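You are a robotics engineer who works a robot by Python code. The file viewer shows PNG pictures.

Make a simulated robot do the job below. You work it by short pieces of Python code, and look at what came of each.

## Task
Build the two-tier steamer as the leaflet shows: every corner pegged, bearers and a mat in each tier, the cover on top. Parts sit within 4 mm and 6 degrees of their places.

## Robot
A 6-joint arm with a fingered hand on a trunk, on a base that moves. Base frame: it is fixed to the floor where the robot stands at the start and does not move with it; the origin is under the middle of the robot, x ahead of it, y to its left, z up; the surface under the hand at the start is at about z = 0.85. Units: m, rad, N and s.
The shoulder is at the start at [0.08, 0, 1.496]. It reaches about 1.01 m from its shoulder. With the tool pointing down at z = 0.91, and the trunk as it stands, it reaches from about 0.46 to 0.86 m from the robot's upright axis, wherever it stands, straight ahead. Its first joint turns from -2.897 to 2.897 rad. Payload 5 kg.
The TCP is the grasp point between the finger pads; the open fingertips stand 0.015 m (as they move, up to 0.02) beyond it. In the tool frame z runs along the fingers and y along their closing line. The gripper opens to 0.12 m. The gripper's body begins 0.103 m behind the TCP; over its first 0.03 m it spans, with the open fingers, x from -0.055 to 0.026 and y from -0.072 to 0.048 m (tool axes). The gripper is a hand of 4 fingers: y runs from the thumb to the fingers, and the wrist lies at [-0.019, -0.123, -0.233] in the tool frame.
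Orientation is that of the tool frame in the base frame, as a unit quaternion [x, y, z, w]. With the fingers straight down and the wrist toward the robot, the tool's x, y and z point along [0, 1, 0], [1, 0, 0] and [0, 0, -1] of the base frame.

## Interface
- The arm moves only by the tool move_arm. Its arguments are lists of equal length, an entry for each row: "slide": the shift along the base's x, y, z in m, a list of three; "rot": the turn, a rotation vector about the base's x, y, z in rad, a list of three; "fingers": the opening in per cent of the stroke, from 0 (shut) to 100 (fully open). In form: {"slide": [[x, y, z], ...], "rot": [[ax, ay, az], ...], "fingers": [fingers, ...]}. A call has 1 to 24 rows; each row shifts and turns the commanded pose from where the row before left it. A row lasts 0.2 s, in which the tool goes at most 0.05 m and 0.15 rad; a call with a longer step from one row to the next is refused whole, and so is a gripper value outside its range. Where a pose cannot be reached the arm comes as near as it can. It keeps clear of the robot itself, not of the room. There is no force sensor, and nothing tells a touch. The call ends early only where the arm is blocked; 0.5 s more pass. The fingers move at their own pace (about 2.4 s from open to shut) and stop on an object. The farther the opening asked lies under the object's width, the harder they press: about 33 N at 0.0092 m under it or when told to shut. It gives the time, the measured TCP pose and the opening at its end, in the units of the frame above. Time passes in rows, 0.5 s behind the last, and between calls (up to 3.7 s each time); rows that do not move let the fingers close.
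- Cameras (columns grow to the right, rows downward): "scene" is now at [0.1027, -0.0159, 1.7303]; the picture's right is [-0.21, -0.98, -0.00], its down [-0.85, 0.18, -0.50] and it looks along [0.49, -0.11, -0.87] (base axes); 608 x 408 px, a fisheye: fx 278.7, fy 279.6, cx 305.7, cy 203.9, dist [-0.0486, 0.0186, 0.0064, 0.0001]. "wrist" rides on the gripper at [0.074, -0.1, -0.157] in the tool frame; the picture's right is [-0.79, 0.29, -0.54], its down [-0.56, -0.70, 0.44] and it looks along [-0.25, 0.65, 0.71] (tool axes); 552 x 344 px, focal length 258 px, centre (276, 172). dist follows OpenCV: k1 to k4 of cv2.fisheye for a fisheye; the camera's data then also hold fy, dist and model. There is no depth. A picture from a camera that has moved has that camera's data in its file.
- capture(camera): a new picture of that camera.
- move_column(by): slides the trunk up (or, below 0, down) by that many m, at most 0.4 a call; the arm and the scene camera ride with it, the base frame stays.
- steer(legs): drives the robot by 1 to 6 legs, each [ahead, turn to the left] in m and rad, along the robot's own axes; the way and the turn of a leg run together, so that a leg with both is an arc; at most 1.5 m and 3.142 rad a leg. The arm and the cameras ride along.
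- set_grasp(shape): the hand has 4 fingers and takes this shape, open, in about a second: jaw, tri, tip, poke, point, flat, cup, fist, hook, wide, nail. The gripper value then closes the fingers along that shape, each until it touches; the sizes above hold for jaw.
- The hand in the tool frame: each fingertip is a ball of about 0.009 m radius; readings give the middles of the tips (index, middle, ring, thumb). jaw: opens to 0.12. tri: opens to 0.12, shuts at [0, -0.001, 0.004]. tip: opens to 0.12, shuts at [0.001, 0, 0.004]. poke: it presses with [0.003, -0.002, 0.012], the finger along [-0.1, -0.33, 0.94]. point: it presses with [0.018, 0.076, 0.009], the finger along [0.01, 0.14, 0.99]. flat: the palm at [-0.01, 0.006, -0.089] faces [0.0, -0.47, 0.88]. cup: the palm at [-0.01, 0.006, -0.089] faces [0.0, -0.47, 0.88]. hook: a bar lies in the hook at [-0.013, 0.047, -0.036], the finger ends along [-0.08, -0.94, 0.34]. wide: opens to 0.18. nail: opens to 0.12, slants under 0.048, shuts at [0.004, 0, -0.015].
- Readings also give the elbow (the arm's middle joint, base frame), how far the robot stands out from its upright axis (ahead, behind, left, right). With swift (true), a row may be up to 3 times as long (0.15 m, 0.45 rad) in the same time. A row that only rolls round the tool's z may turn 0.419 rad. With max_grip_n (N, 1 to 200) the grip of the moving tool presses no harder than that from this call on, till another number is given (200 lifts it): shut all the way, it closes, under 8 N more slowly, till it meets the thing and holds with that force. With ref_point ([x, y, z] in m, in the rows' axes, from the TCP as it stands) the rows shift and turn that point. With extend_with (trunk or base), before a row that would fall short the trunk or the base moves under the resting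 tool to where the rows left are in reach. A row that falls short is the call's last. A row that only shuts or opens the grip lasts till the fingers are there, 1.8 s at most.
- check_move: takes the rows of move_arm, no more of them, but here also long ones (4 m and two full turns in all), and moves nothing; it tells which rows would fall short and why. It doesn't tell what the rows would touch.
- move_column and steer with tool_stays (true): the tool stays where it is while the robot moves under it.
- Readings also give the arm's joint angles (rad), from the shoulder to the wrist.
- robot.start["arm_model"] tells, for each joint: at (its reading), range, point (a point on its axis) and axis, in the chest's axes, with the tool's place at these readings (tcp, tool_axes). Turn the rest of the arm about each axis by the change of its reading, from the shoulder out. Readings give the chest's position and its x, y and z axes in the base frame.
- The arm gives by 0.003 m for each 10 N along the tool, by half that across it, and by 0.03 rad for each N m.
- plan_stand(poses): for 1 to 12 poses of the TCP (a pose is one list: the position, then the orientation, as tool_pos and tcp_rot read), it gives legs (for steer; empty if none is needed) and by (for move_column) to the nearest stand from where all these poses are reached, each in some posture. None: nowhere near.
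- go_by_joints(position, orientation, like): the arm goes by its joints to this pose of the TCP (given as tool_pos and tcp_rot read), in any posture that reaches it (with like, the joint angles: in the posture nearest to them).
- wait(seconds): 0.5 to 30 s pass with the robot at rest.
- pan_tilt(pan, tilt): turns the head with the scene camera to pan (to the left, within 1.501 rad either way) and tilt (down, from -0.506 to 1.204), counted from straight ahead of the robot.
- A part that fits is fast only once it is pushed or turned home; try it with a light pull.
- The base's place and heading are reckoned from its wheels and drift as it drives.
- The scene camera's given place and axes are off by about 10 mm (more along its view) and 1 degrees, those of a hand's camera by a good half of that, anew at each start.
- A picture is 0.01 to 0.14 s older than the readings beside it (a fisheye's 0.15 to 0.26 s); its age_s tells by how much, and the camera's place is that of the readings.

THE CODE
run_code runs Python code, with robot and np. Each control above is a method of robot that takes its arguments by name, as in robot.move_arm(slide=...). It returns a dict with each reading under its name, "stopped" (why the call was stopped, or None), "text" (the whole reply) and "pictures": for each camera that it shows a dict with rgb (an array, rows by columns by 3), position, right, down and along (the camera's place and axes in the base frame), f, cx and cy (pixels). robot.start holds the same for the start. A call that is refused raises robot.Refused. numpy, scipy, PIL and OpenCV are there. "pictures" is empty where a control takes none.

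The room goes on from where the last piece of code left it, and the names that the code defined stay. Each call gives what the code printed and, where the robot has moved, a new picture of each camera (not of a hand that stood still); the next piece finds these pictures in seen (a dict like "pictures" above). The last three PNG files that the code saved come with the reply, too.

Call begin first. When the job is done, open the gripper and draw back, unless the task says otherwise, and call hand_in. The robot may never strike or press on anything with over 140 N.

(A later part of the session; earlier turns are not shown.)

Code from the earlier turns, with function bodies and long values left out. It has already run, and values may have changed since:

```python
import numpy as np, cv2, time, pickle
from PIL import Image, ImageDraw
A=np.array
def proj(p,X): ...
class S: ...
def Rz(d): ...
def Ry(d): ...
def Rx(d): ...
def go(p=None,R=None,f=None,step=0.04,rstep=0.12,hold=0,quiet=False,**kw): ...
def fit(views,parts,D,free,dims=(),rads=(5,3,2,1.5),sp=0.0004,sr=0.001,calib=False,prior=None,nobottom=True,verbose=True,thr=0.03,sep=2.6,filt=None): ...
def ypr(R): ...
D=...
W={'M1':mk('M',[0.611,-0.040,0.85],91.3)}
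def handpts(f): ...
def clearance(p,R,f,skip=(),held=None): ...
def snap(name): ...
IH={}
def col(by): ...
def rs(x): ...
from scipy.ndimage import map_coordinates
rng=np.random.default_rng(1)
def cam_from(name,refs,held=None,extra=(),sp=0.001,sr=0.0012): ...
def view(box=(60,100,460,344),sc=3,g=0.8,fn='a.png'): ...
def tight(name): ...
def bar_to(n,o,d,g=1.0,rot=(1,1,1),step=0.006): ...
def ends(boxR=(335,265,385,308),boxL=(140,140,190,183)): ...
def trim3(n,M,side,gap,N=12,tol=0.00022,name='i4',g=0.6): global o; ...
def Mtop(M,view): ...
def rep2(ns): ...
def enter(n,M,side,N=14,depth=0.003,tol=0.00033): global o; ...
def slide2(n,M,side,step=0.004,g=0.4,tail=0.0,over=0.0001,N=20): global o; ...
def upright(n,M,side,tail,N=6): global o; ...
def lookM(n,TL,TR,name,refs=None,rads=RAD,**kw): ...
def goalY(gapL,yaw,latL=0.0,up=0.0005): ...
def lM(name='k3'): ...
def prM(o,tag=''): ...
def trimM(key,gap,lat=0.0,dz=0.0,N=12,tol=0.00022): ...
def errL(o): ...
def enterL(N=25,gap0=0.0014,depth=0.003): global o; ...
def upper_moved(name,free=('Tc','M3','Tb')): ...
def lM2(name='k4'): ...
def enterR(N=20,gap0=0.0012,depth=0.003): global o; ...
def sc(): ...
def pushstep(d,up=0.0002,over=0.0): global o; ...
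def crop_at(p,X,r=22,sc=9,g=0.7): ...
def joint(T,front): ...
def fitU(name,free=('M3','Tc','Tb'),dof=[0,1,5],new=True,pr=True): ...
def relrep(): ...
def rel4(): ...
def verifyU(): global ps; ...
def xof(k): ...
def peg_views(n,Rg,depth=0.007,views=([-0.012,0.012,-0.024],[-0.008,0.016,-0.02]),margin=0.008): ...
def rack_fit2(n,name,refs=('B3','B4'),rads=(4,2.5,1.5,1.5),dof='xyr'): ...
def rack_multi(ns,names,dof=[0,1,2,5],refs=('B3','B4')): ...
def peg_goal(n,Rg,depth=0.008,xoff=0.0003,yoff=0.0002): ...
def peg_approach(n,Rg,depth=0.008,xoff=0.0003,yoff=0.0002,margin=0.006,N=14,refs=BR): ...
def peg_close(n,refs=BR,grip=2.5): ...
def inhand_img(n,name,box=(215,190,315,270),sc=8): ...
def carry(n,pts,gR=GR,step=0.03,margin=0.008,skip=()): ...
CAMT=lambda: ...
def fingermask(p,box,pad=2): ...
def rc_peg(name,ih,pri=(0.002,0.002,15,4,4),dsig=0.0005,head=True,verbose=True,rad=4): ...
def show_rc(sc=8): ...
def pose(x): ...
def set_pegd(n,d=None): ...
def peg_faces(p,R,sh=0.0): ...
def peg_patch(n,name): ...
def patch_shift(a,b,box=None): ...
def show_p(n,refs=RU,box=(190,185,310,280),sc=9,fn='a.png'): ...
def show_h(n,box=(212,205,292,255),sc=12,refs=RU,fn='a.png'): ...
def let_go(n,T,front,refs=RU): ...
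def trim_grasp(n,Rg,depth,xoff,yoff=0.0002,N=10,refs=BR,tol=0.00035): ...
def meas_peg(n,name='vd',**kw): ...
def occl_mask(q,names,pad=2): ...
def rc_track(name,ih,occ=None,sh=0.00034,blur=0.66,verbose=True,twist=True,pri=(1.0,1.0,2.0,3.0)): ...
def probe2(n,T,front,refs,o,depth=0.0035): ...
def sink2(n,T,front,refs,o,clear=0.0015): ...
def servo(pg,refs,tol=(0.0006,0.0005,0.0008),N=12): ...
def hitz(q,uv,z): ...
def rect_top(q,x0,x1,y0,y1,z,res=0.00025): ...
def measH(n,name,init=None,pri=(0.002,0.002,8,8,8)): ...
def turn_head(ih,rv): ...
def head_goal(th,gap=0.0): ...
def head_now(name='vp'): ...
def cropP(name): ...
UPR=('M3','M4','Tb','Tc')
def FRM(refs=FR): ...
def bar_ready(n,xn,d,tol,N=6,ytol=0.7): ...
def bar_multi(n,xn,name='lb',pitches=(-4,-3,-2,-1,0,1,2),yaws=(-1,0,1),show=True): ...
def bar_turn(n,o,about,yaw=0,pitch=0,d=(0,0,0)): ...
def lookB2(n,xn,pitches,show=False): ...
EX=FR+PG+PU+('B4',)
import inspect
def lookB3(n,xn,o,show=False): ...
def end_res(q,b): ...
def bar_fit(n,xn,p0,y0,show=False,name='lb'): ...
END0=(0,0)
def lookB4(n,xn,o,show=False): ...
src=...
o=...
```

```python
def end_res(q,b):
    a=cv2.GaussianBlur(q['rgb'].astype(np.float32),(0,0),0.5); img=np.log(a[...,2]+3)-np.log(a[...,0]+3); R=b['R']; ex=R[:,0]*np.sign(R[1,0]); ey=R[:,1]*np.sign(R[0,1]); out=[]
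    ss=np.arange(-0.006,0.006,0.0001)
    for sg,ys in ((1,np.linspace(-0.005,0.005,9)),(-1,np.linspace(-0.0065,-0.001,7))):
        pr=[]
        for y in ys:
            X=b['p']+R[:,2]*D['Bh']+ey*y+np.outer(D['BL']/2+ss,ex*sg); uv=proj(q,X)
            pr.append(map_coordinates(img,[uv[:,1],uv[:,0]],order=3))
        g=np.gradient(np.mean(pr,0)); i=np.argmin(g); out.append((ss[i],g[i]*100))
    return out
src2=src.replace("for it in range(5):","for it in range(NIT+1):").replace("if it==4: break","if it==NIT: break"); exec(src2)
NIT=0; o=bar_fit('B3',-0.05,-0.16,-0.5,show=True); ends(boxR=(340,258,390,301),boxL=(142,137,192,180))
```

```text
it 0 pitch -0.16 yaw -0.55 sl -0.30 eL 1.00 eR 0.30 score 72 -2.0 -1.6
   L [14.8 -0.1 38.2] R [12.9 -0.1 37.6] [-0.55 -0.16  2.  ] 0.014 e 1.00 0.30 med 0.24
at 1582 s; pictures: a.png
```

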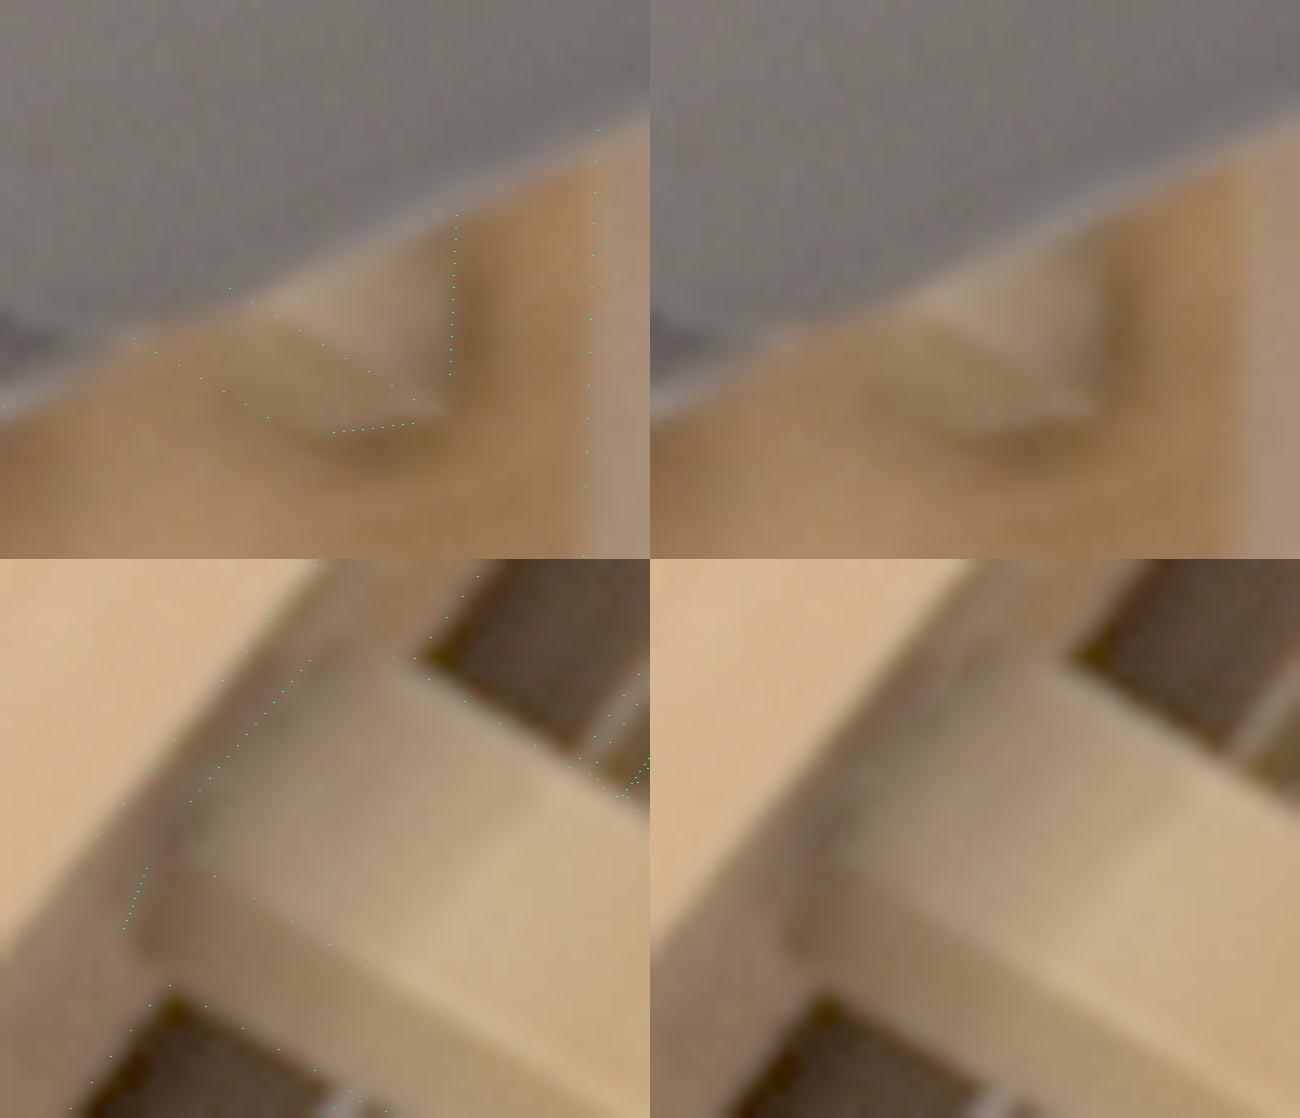

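```python
for s in (0.008,0.008,0.008):
    if abs(o['d'][1])>0.0014 or abs(o['e'][1]-0.0003)>0.002: print('stop'); break
    col(-min(s,o['d'][2]-0.014)); o=lookB4('B3',-0.05,o)
ends(boxR=(340,258,390,301),boxL=(142,137,192,180)); Image.open('a.png').save('b.png'); view((130,110,400,320),4)
```

```text
L [15.1  0.7 30.4] R [13.1  0.7 29.8] [-0.58 -0.16  2.  ] 0.014 e 1.90 -0.10 med 0.23
   L [15.   0.6 22.3] R [12.9  0.6 21.8] [-0.6  -0.16  2.  ] 0.014 e -2.30 -5.80 med 0.24
stop
at 1583 s; pictures: scene, wrist, b.png, a.png
```

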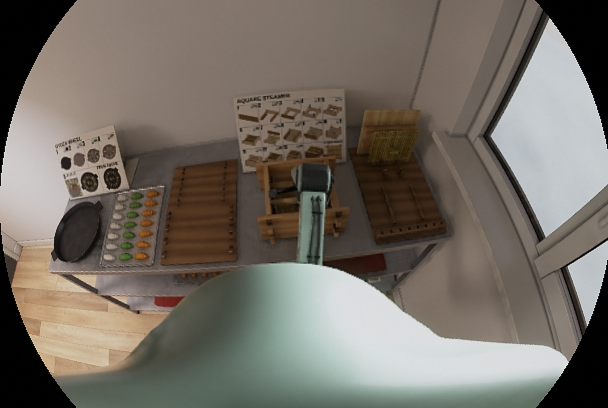

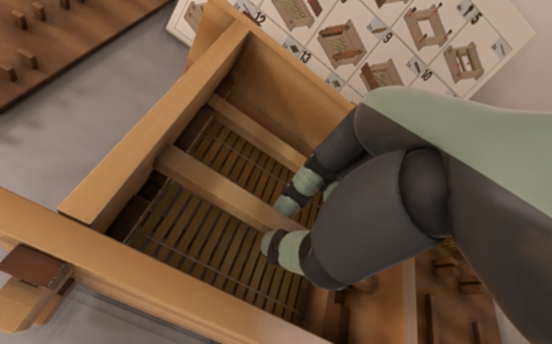

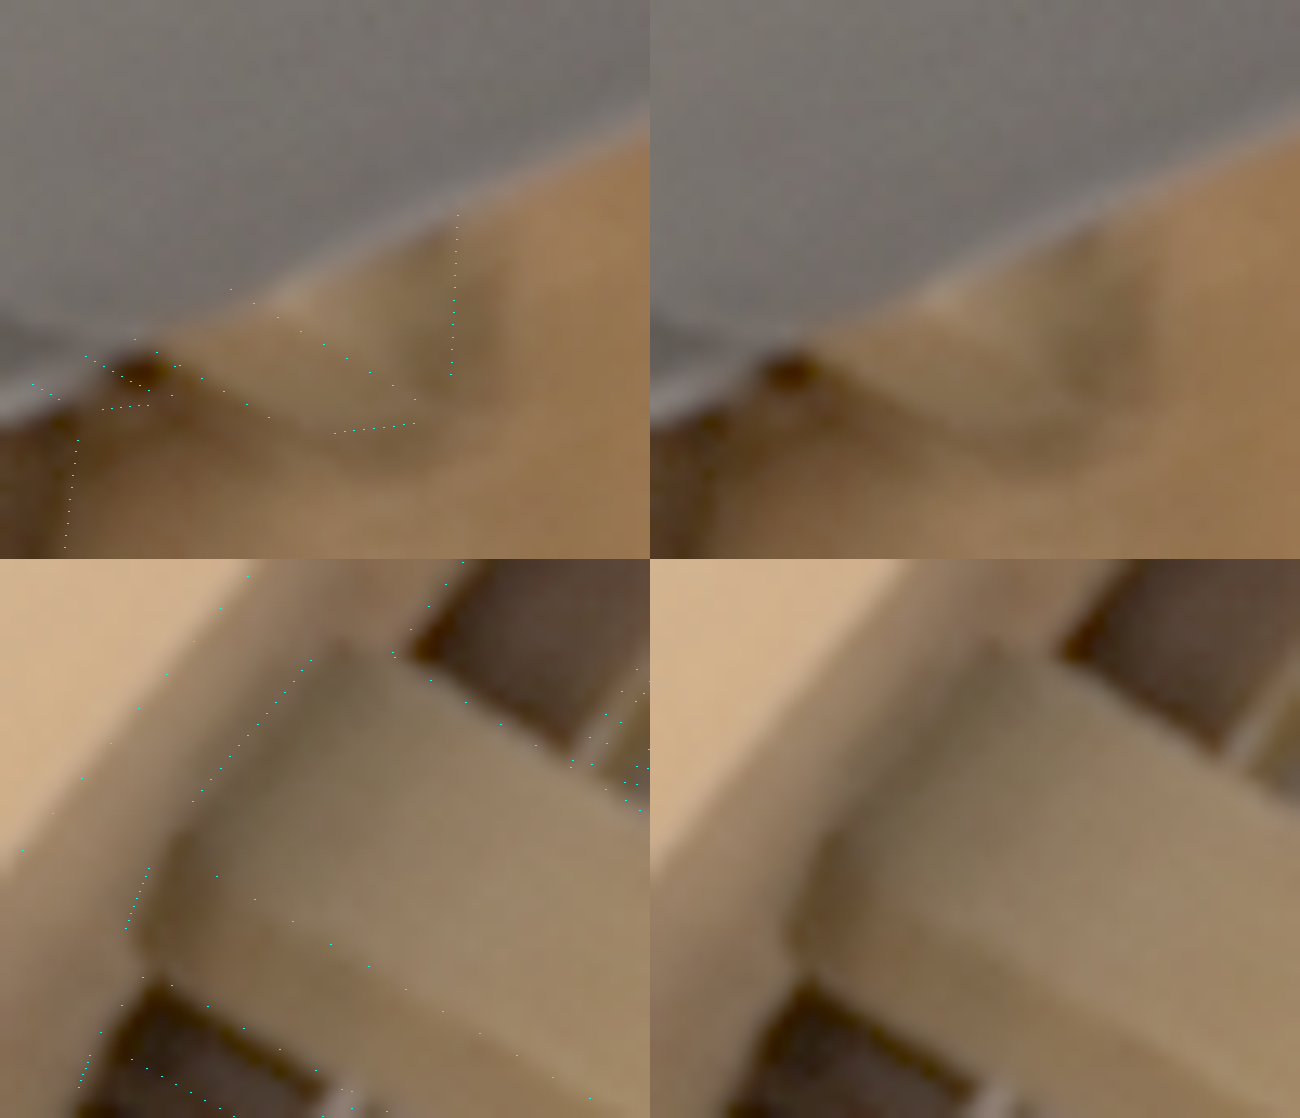

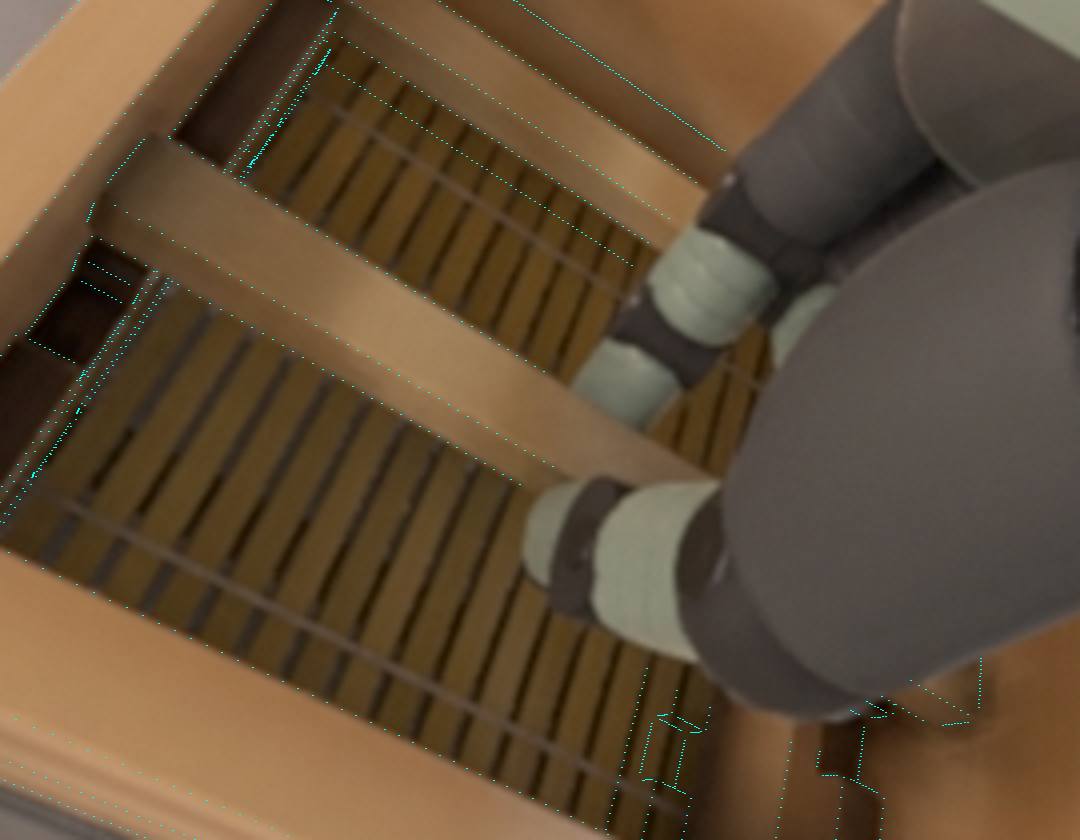

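```python
col(-0.008); o=lookB4('B3',-0.05,o)
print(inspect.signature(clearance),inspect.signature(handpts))
c,Rm=FRM(UPR)
# thumb vs M4 inner face
m4=W['M4']; print(m4['p'],ypr(m4['R']), Rm.T@(m4['p']-c), {k:v for k,v in D.items()})
bar_to('B3',o,[0.007,0,0.0135],rot=(0,0,0.9),step=0.003); o=lookB4('B3',-0.05,o)
print(S.tR[:,2], Rm.T@(S.tp-c))
ends(boxR=(340,258,390,301),boxL=(142,137,192,180)); Image.open('a.png').save('b.png'); view((130,110,400,344),4)
```

```text
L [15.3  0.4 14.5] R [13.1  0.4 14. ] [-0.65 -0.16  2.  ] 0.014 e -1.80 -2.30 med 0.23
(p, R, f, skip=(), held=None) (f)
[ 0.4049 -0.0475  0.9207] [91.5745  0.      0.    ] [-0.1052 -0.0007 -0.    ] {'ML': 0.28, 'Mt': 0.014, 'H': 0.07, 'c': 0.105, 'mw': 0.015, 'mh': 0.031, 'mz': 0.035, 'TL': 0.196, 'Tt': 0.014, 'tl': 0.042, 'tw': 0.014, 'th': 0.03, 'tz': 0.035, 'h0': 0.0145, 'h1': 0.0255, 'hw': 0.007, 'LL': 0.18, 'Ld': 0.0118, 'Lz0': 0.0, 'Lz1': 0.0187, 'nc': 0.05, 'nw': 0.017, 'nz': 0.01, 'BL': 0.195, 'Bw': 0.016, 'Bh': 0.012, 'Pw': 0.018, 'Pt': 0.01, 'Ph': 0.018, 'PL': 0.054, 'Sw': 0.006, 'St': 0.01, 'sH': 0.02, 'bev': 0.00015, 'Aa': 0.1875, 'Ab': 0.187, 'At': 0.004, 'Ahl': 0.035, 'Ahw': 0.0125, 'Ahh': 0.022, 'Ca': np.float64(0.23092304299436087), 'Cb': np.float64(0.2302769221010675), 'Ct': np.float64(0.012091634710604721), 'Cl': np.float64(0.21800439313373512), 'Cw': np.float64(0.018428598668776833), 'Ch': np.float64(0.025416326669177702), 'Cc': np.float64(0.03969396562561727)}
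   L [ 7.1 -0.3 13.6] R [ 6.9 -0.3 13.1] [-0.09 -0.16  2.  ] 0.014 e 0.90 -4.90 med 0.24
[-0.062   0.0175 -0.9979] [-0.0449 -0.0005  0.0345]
at 1585 s; pictures: scene, wrist, b.png, a.png
```

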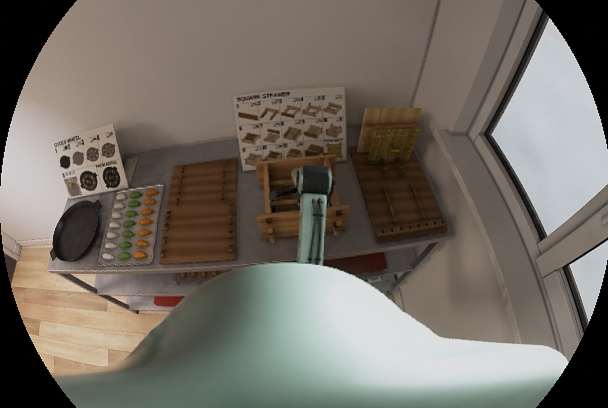

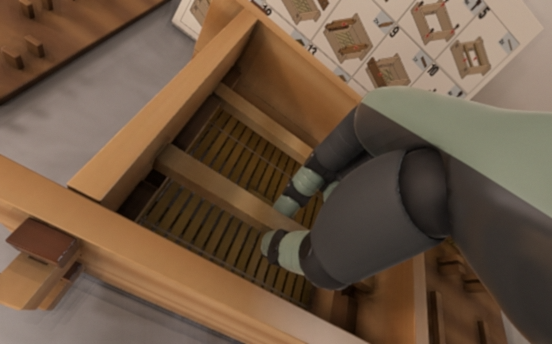

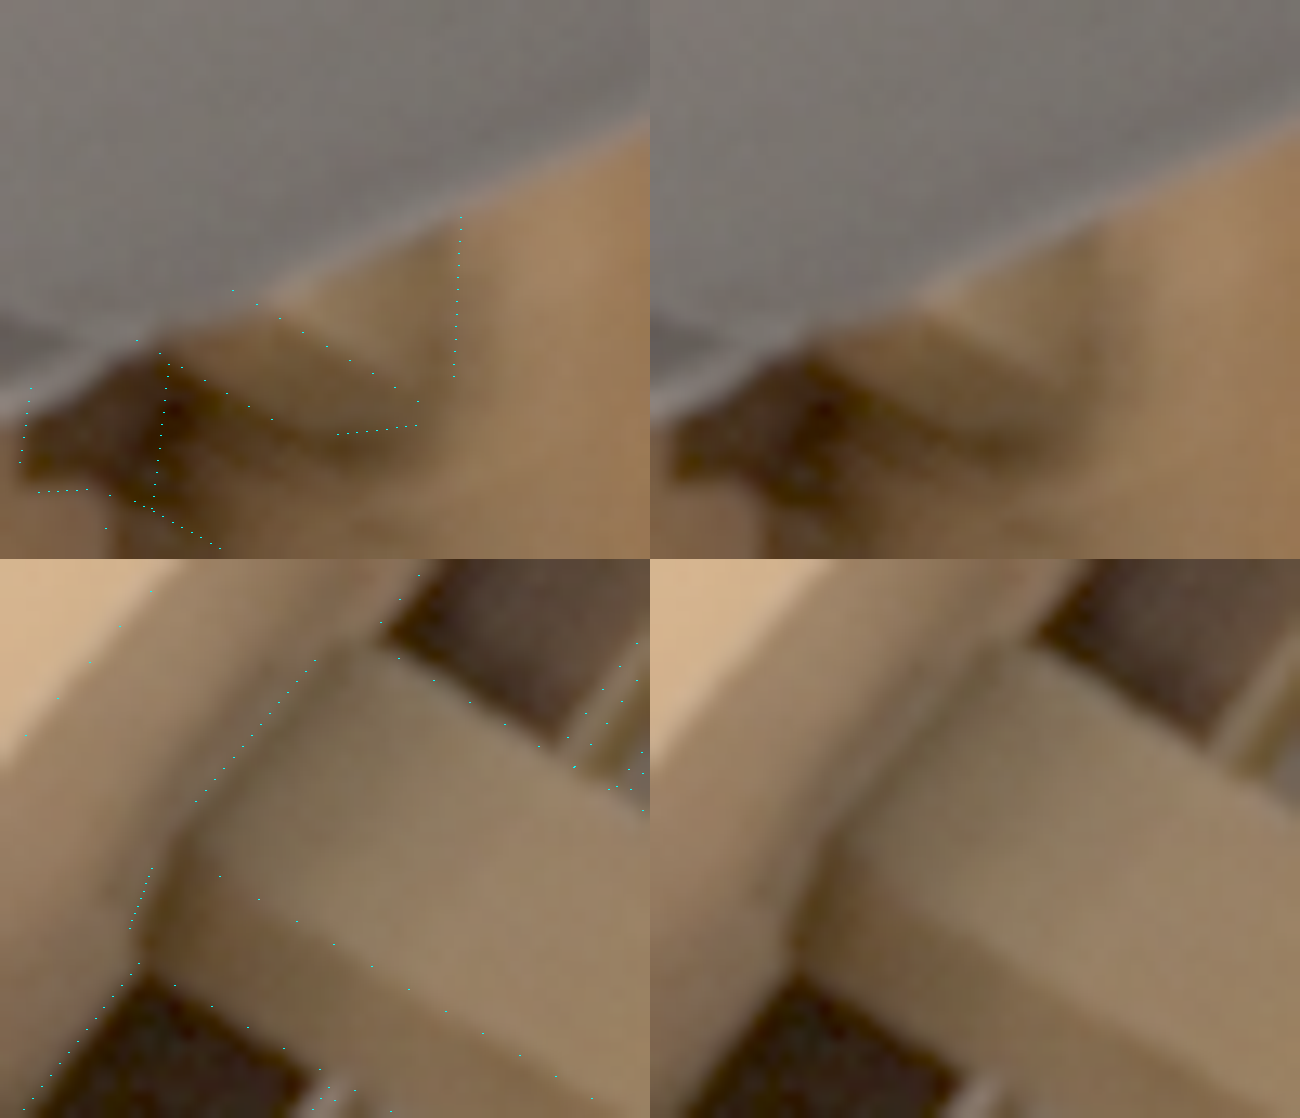

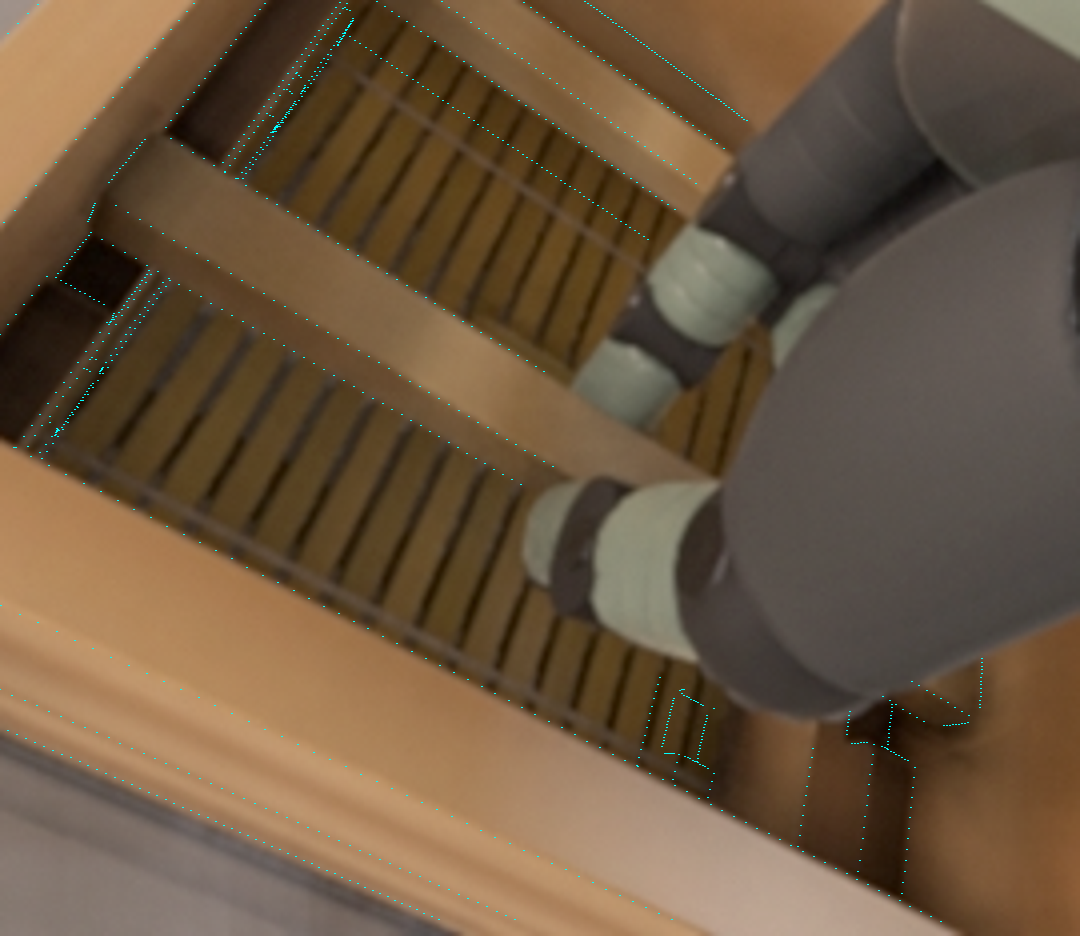

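```python
def alignB4(n,xn,o,d,tol,N=10,ytol=0.25):
    hist=[]
    for i in range(N):
        e=o['d']-A(d)
        if (np.abs(e)<A(tol)).all() and abs(o['a'][0])<ytol: return True,o
        if abs(o['a'][0])>=ytol:
            bar_to(n,o,d,rot=(0,0,0.8),step=0.003); hist=[]
        else:
            hist.append(o['Rm'].T@S.cp-e)
            if np.abs(e).max()>0.0025: hist=hist[-1:]
            go(o['Rm']@(np.mean(hist[-5:],0)+(rng.normal(0,0.00015,3) if len(hist)>3 else 0)),step=0.003,hold=1,quiet=True)
        p0=o['a'][1]; o=lookB4(n,xn,o)
    return False,o
ok,o=alignB4('B3',-0.05,o,[0,0,0.012],(0.0003,0.0006,0.0012)); print(ok)
ends(boxR=(340,258,390,301),boxL=(142,137,192,180)); Image.open('a.png').save('b.png'); view((130,110,400,344),4); print(S.tR[:,2])
```

```text
L [ 0.7 -1.  12. ] R [-0.4 -1.  11.5] [-0.33 -0.16  2.  ] 0.014 e 1.30 -2.40 med 0.25
   L [-0.7  0.8 11.6] R [-1.6  0.8 11. ] [-0.25 -0.16  2.  ] 0.014 e -2.30 -5.10 med 0.28
   L [-0.1 -0.1 12.4] R [ 0.8 -0.1 11.9] [ 0.28 -0.16  2.  ] 0.014 e -1.60 -4.20 med 0.26
   L [-0.2 -0.2 12.1] R [-0.8 -0.2 11.6] [-0.18 -0.16  2.  ] 0.0138 e 0.70 -2.40 med 0.25
   L [ 2.4 -0.4 12.9] R [-1.  -0.4 12.4] [-0.99 -0.16  2.  ] 0.0132 e 1.00 -3.10 med 0.24
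   L [ 1.3  0.7 11.7] R [-1.3  0.7 11.2] [-0.77 -0.16  2.  ] 0.0132 e -2.30 -5.10 med 0.25
   L [-0.4  0.6 11.5] R [ 0.8  0.6 11. ] [ 0.36 -0.16  2.  ] 0.0132 e -2.20 -4.20 med 0.24
   L [-0.5 -1.1 12.6] R [ 0.8 -1.1 12.1] [ 0.38 -0.16  2.  ] 0.0132 e 1.40 -2.70 med 0.24
   L [ 0.7  0.4 12.8] R [ 0.   0.4 12.2] [-0.21 -0.16  2.  ] 0.0132 e -2.30 -3.30 med 0.23
   L [-0.3  0.6 12.6] R [-0.7  0.7 12. ] [-0.14 -0.16  2.  ] 0.0132 e -2.40 -4.00 med 0.24
False
[-0.0616  0.0154 -0.998 ]
at 1591 s; pictures: scene, wrist, b.png, a.png
```

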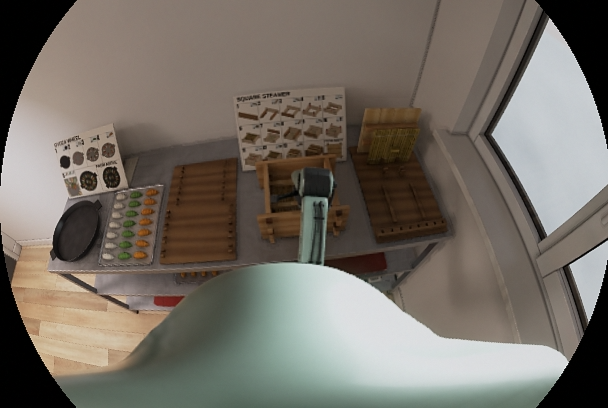

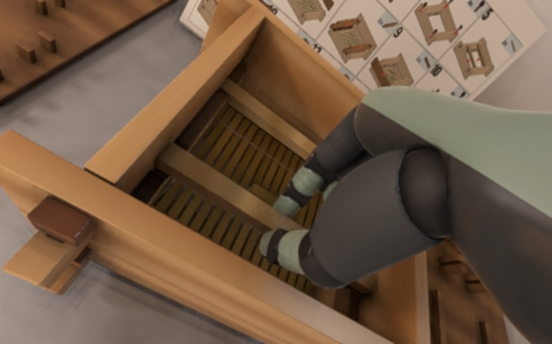

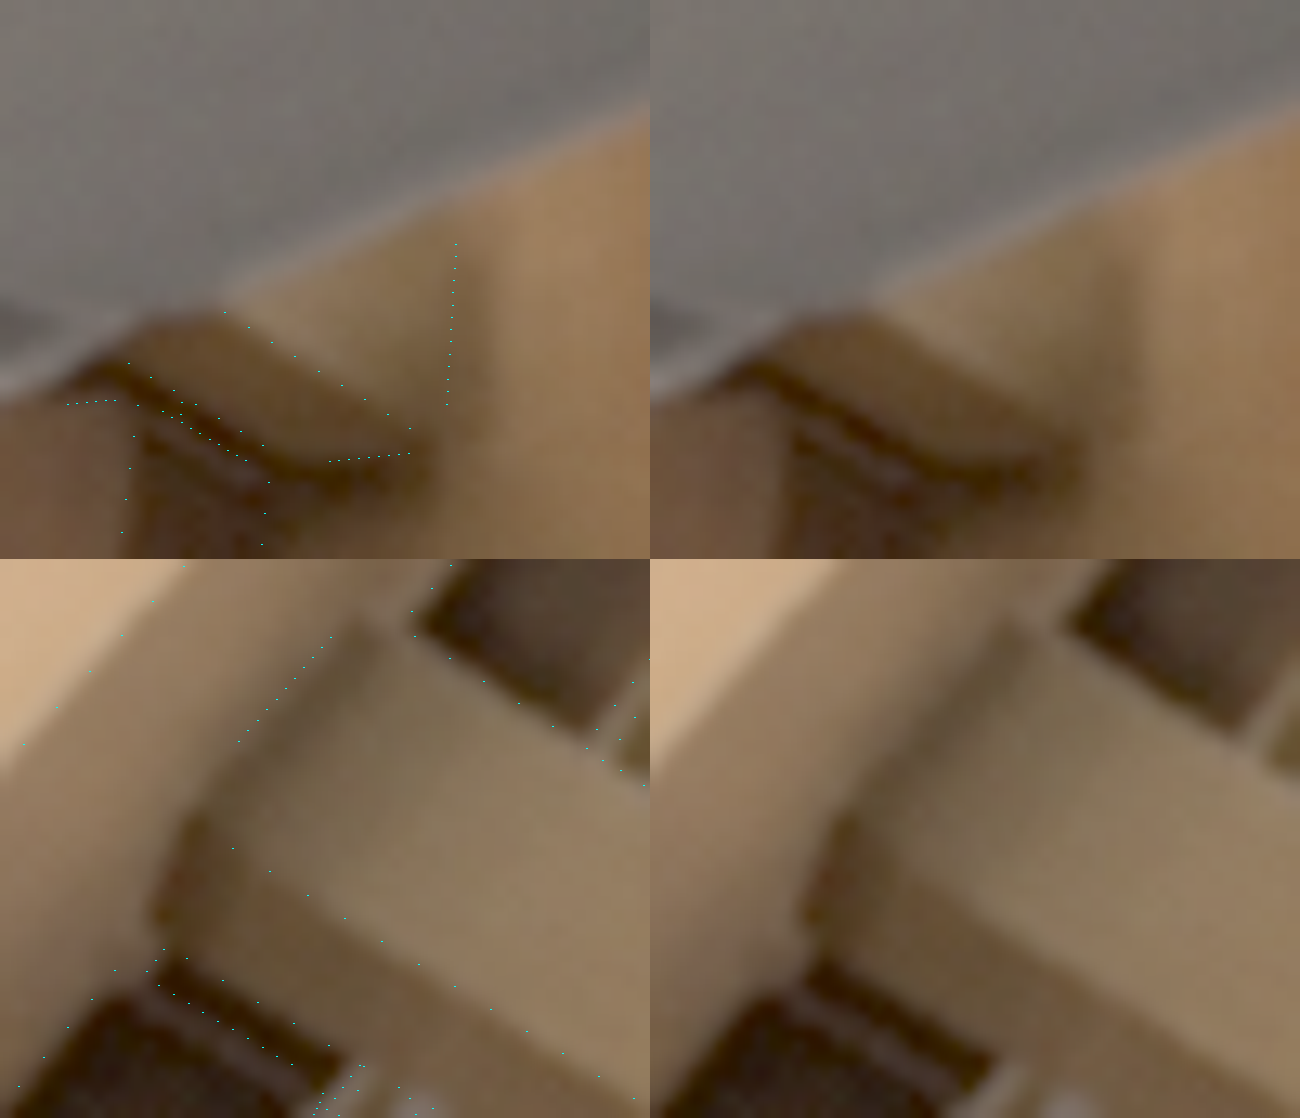

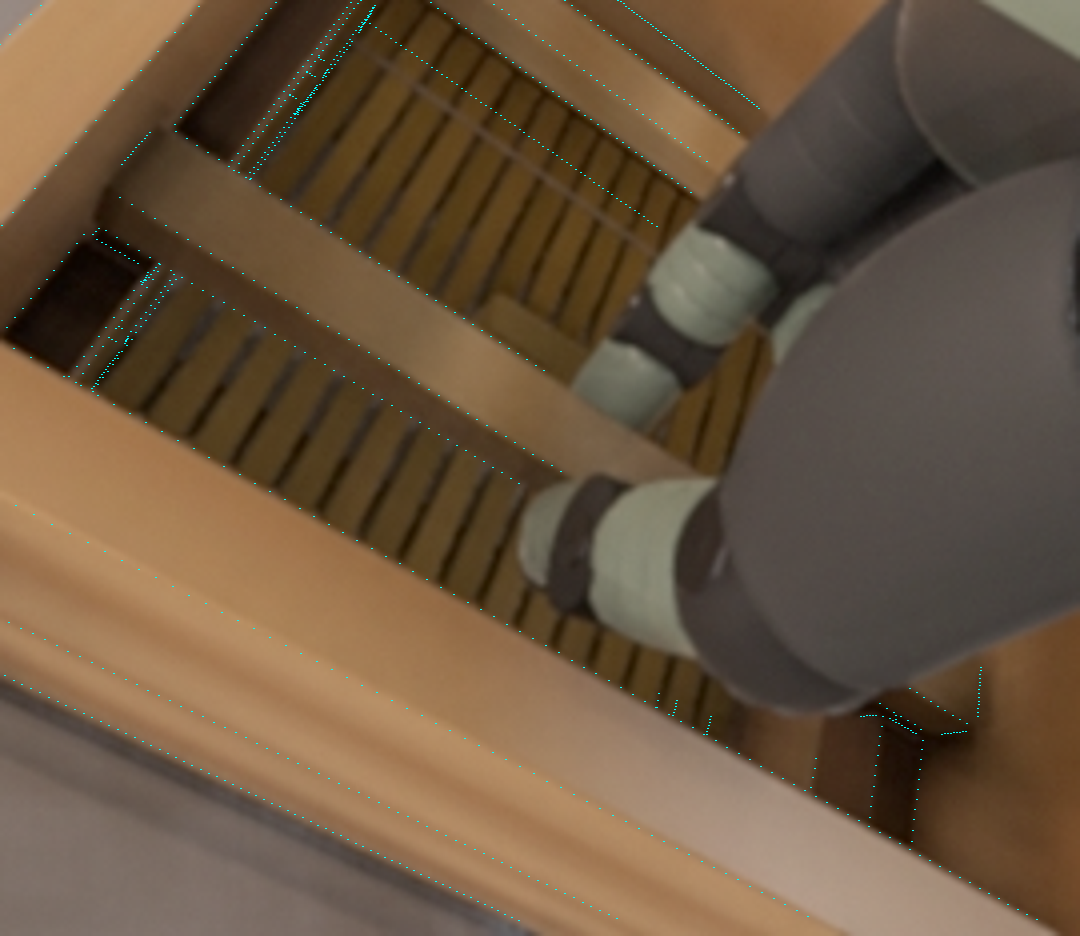

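```python
def alignB5(n,xn,o,N=14,tol=0.00038):
    hist=[]; d=A([0,0,0.012])
    for i in range(N):
        if abs(o['L'][0])<tol and abs(o['R'][0])<tol and abs(o['d'][1])<0.0009 and o['d'][2]>0.0095: return True,o
        e=o['d']-d
        if abs(o['a'][0])>=0.45:
            bar_to(n,o,d,rot=(0,0,0.7),step=0.003); hist=[]
        else:
            hist.append(o['Rm'].T@S.cp-e)
            go(o['Rm']@(np.mean(hist[-5:],0)+(rng.normal(0,0.00012,3) if len(hist)>2 else 0)),step=0.003,hold=1,quiet=True)
        o=lookB4(n,xn,o)
    return False,o
ok,o=alignB5('B3',-0.05,o); print(ok)
if ok:
    for k in range(2):
        col(-0.0025); o=lookB4('B3',-0.05,o)
ends(boxR=(340,258,390,301),boxL=(142,137,192,180)); Image.open('a.png').save('b.png'); view((130,110,400,344),4); print(S.tR[:,2])
```

```text
L [-0.3 -0.4 11.2] R [-0.8 -0.4 10.7] [-0.12 -0.16  2.  ] 0.0132 e 1.00 -4.70 med 0.29
   L [ 0.9  0.4 12.4] R [ 0.3  0.4 11.8] [-0.17 -0.16  2.  ] 0.0132 e -2.00 -4.20 med 0.24
   L [ 0.8  0.4 12.3] R [ 0.3  0.4 11.7] [-0.15 -0.16  2.  ] 0.0132 e -2.00 -4.50 med 0.26
   L [ 0.7  0.4 12.3] R [ 0.2  0.4 11.7] [-0.16 -0.16  2.  ] 0.0132 e -2.00 -4.60 med 0.26
   L [ 0.7  0.4 12.2] R [ 0.1  0.4 11.7] [-0.16 -0.16  2.  ] 0.0129 e -2.10 -4.00 med 0.27
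   L [-1.9  0.5 12.2] R [ 2.6  0.5 11.7] [ 1.34 -0.16  2.  ] 0.0121 e -2.20 -4.30 med 0.29
   L [-1.3 -0.4 12. ] R [ 0.2 -0.4 11.4] [ 0.42 -0.16  2.  ] 0.0121 e -1.40 -3.50 med 0.23
   L [-0.4  0.4 12.7] R [ 1.   0.4 12.1] [ 0.42 -0.16  2.  ] 0.0121 e -1.90 -1.80 med 0.25
   L [-0.6 -0.5 12.4] R [ 0.8 -0.5 11.8] [ 0.42 -0.16  2.  ] 0.0121 e 1.10 -3.90 med 0.22
   L [-0.5 -0.5 12.4] R [ 0.8 -0.5 11.9] [ 0.41 -0.16  2.  ] 0.0121 e -1.10 -3.30 med 0.22
   L [-0.6 -0.5 12.5] R [ 0.9 -0.5 11.9] [ 0.42 -0.16  2.  ] 0.0121 e -1.20 -3.90 med 0.23
   L [-0.4  0.4 12.4] R [ 1.1  0.4 11.8] [ 0.46 -0.16  2.  ] 0.0121 e -1.50 -2.50 med 0.24
   L [-0.6 -0.4 12.1] R [ 1.  -0.3 11.6] [ 0.45 -0.16  2.  ] 0.0121 e -1.30 -3.20 med 0.25
   L [ 0.4 -0.5 12. ] R [ 0.2 -0.5 11.4] [-0.07 -0.16  2.  ] 0.0121 e 1.10 -3.70 med 0.23
False
[-0.0609  0.0173 -0.998 ]
at 1598 s; pictures: scene, wrist, b.png, a.png
```

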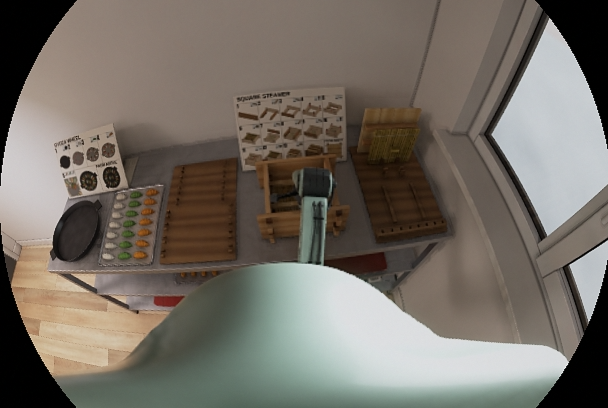

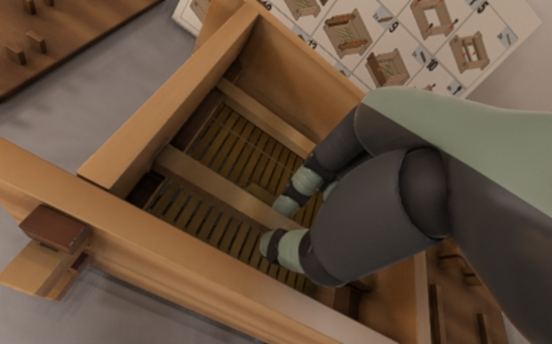

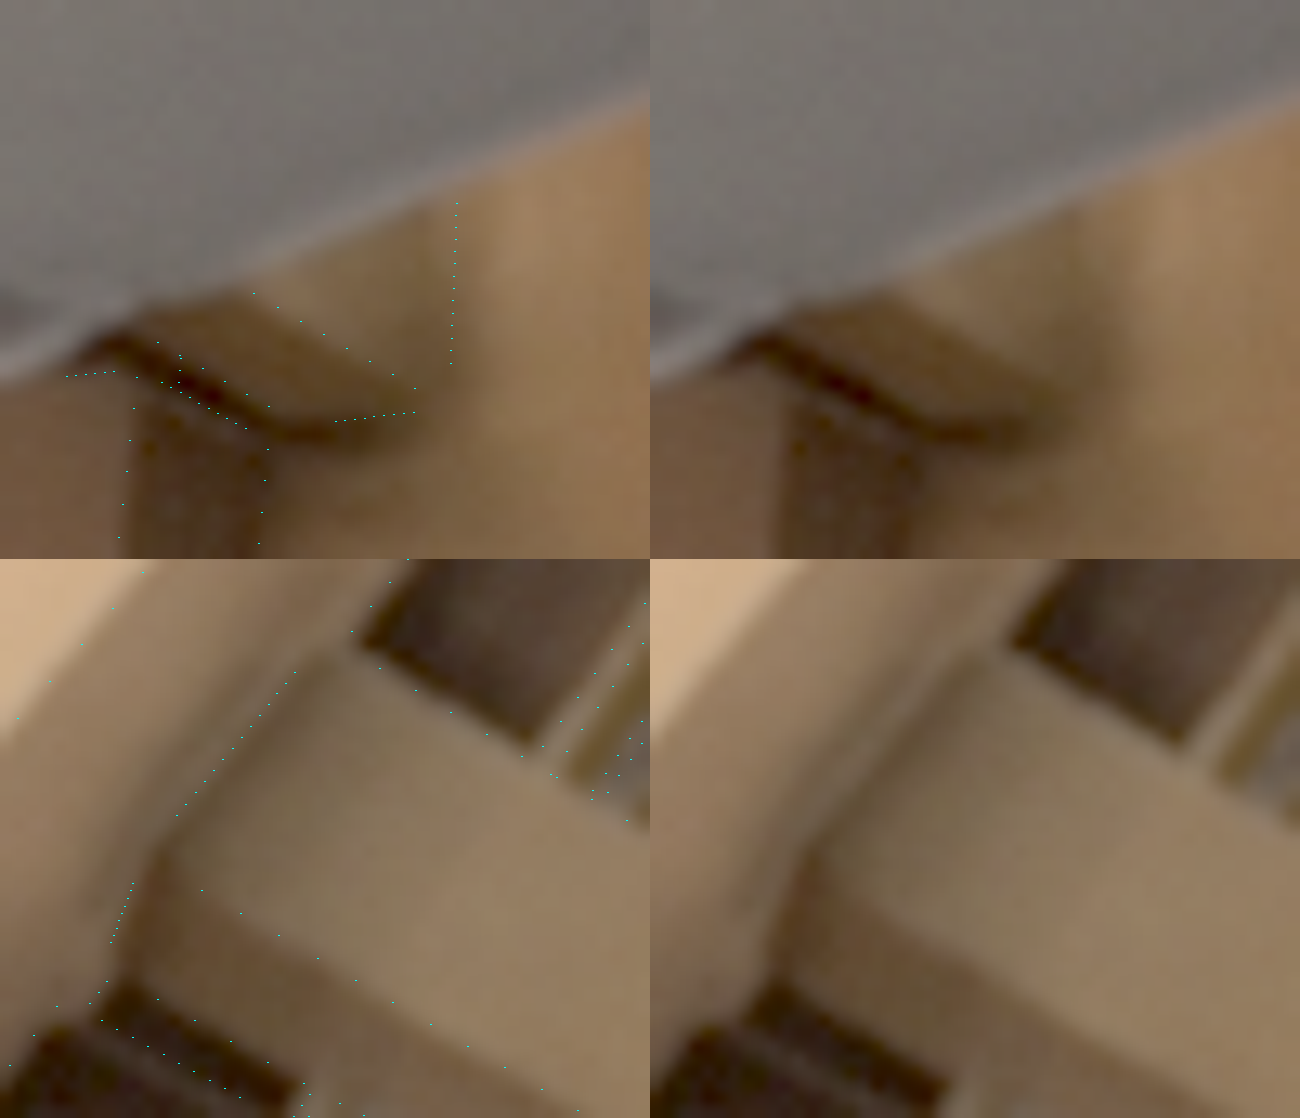

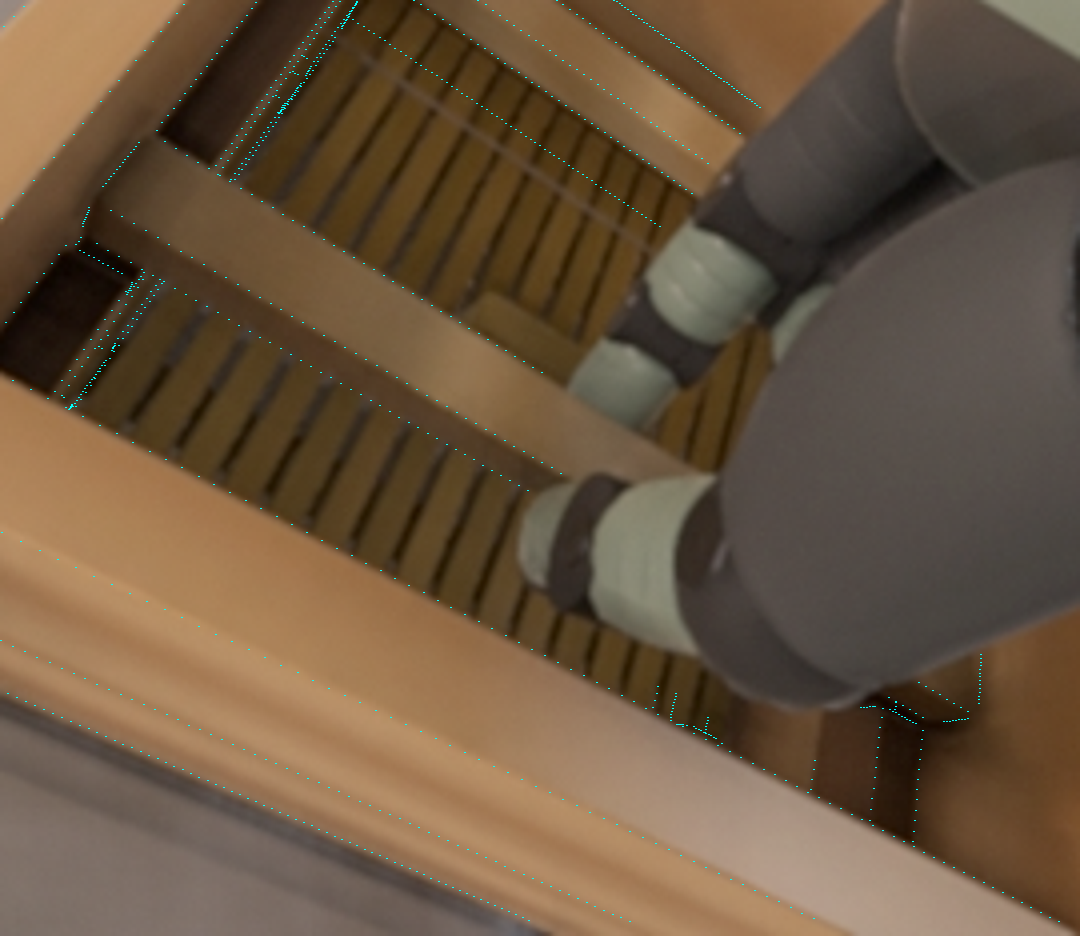

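```python
for k in range(2):
    col(-0.0025); o=lookB4('B3',-0.05,o)
ends(boxR=(340,258,390,301),boxL=(142,137,192,180))
```

```text
L [ 0.4 -0.5 10. ] R [ 0.4 -0.5  9.5] [-0.   -0.16  2.  ] 0.0121 e 1.10 -3.60 med 0.24
   L [ 0.6 -0.5  7.9] R [ 0.5 -0.5  7.4] [-0.03 -0.16  2.  ] 0.0121 e -1.30 -3.10 med 0.25
at 1599 s; pictures: scene, wrist, a.png
```

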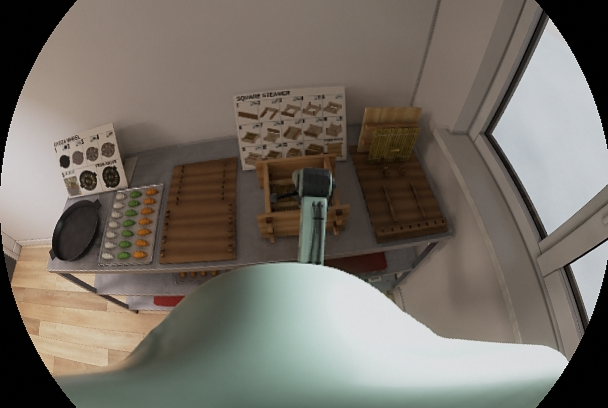

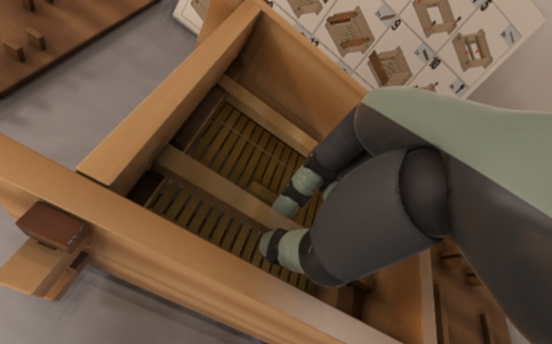

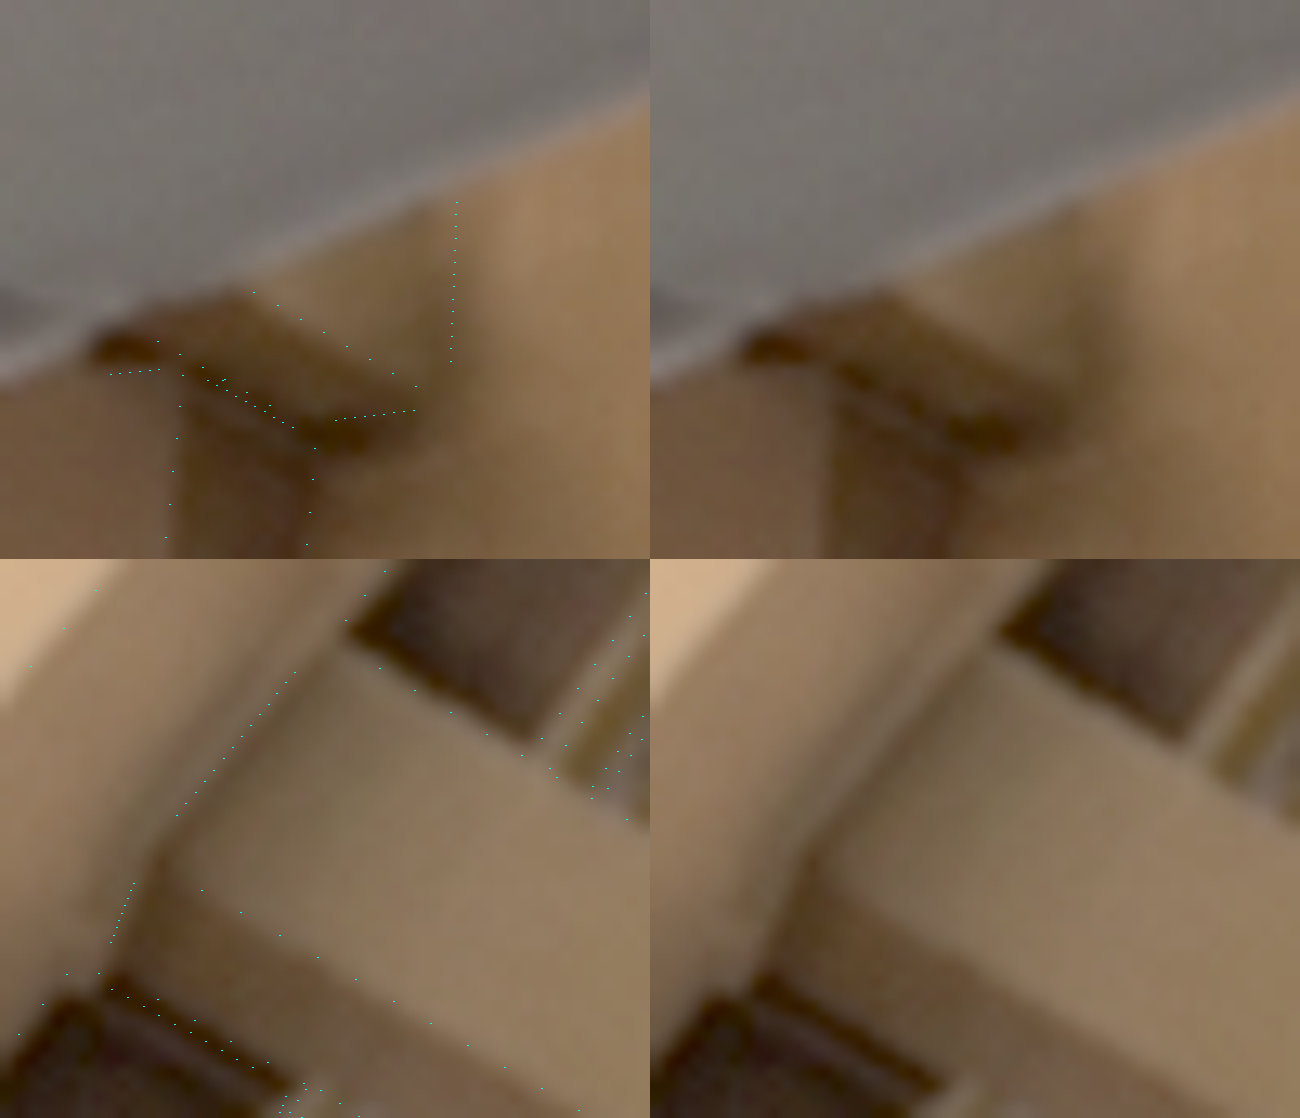

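```python
for k in range(2):
    col(-0.002); o=lookB4('B3',-0.05,o)
ends(boxR=(340,258,390,301),boxL=(142,137,192,180)); Image.open('a.png').save('b.png'); view((130,110,400,344),4); rep=None
```

```text
L [ 1.2 -0.4  5.1] R [-0.4 -0.4  4.6] [-0.46 -0.16  2.  ] 0.0125 e -1.20 -1.70 med 0.23
   L [ 1.2 -0.4  3.6] R [-0.  -0.4  3. ] [-0.34 -0.16  2.  ] 0.0125 e -1.30 -0.80 med 0.28
at 1600 s; pictures: scene, wrist, b.png, a.png
```

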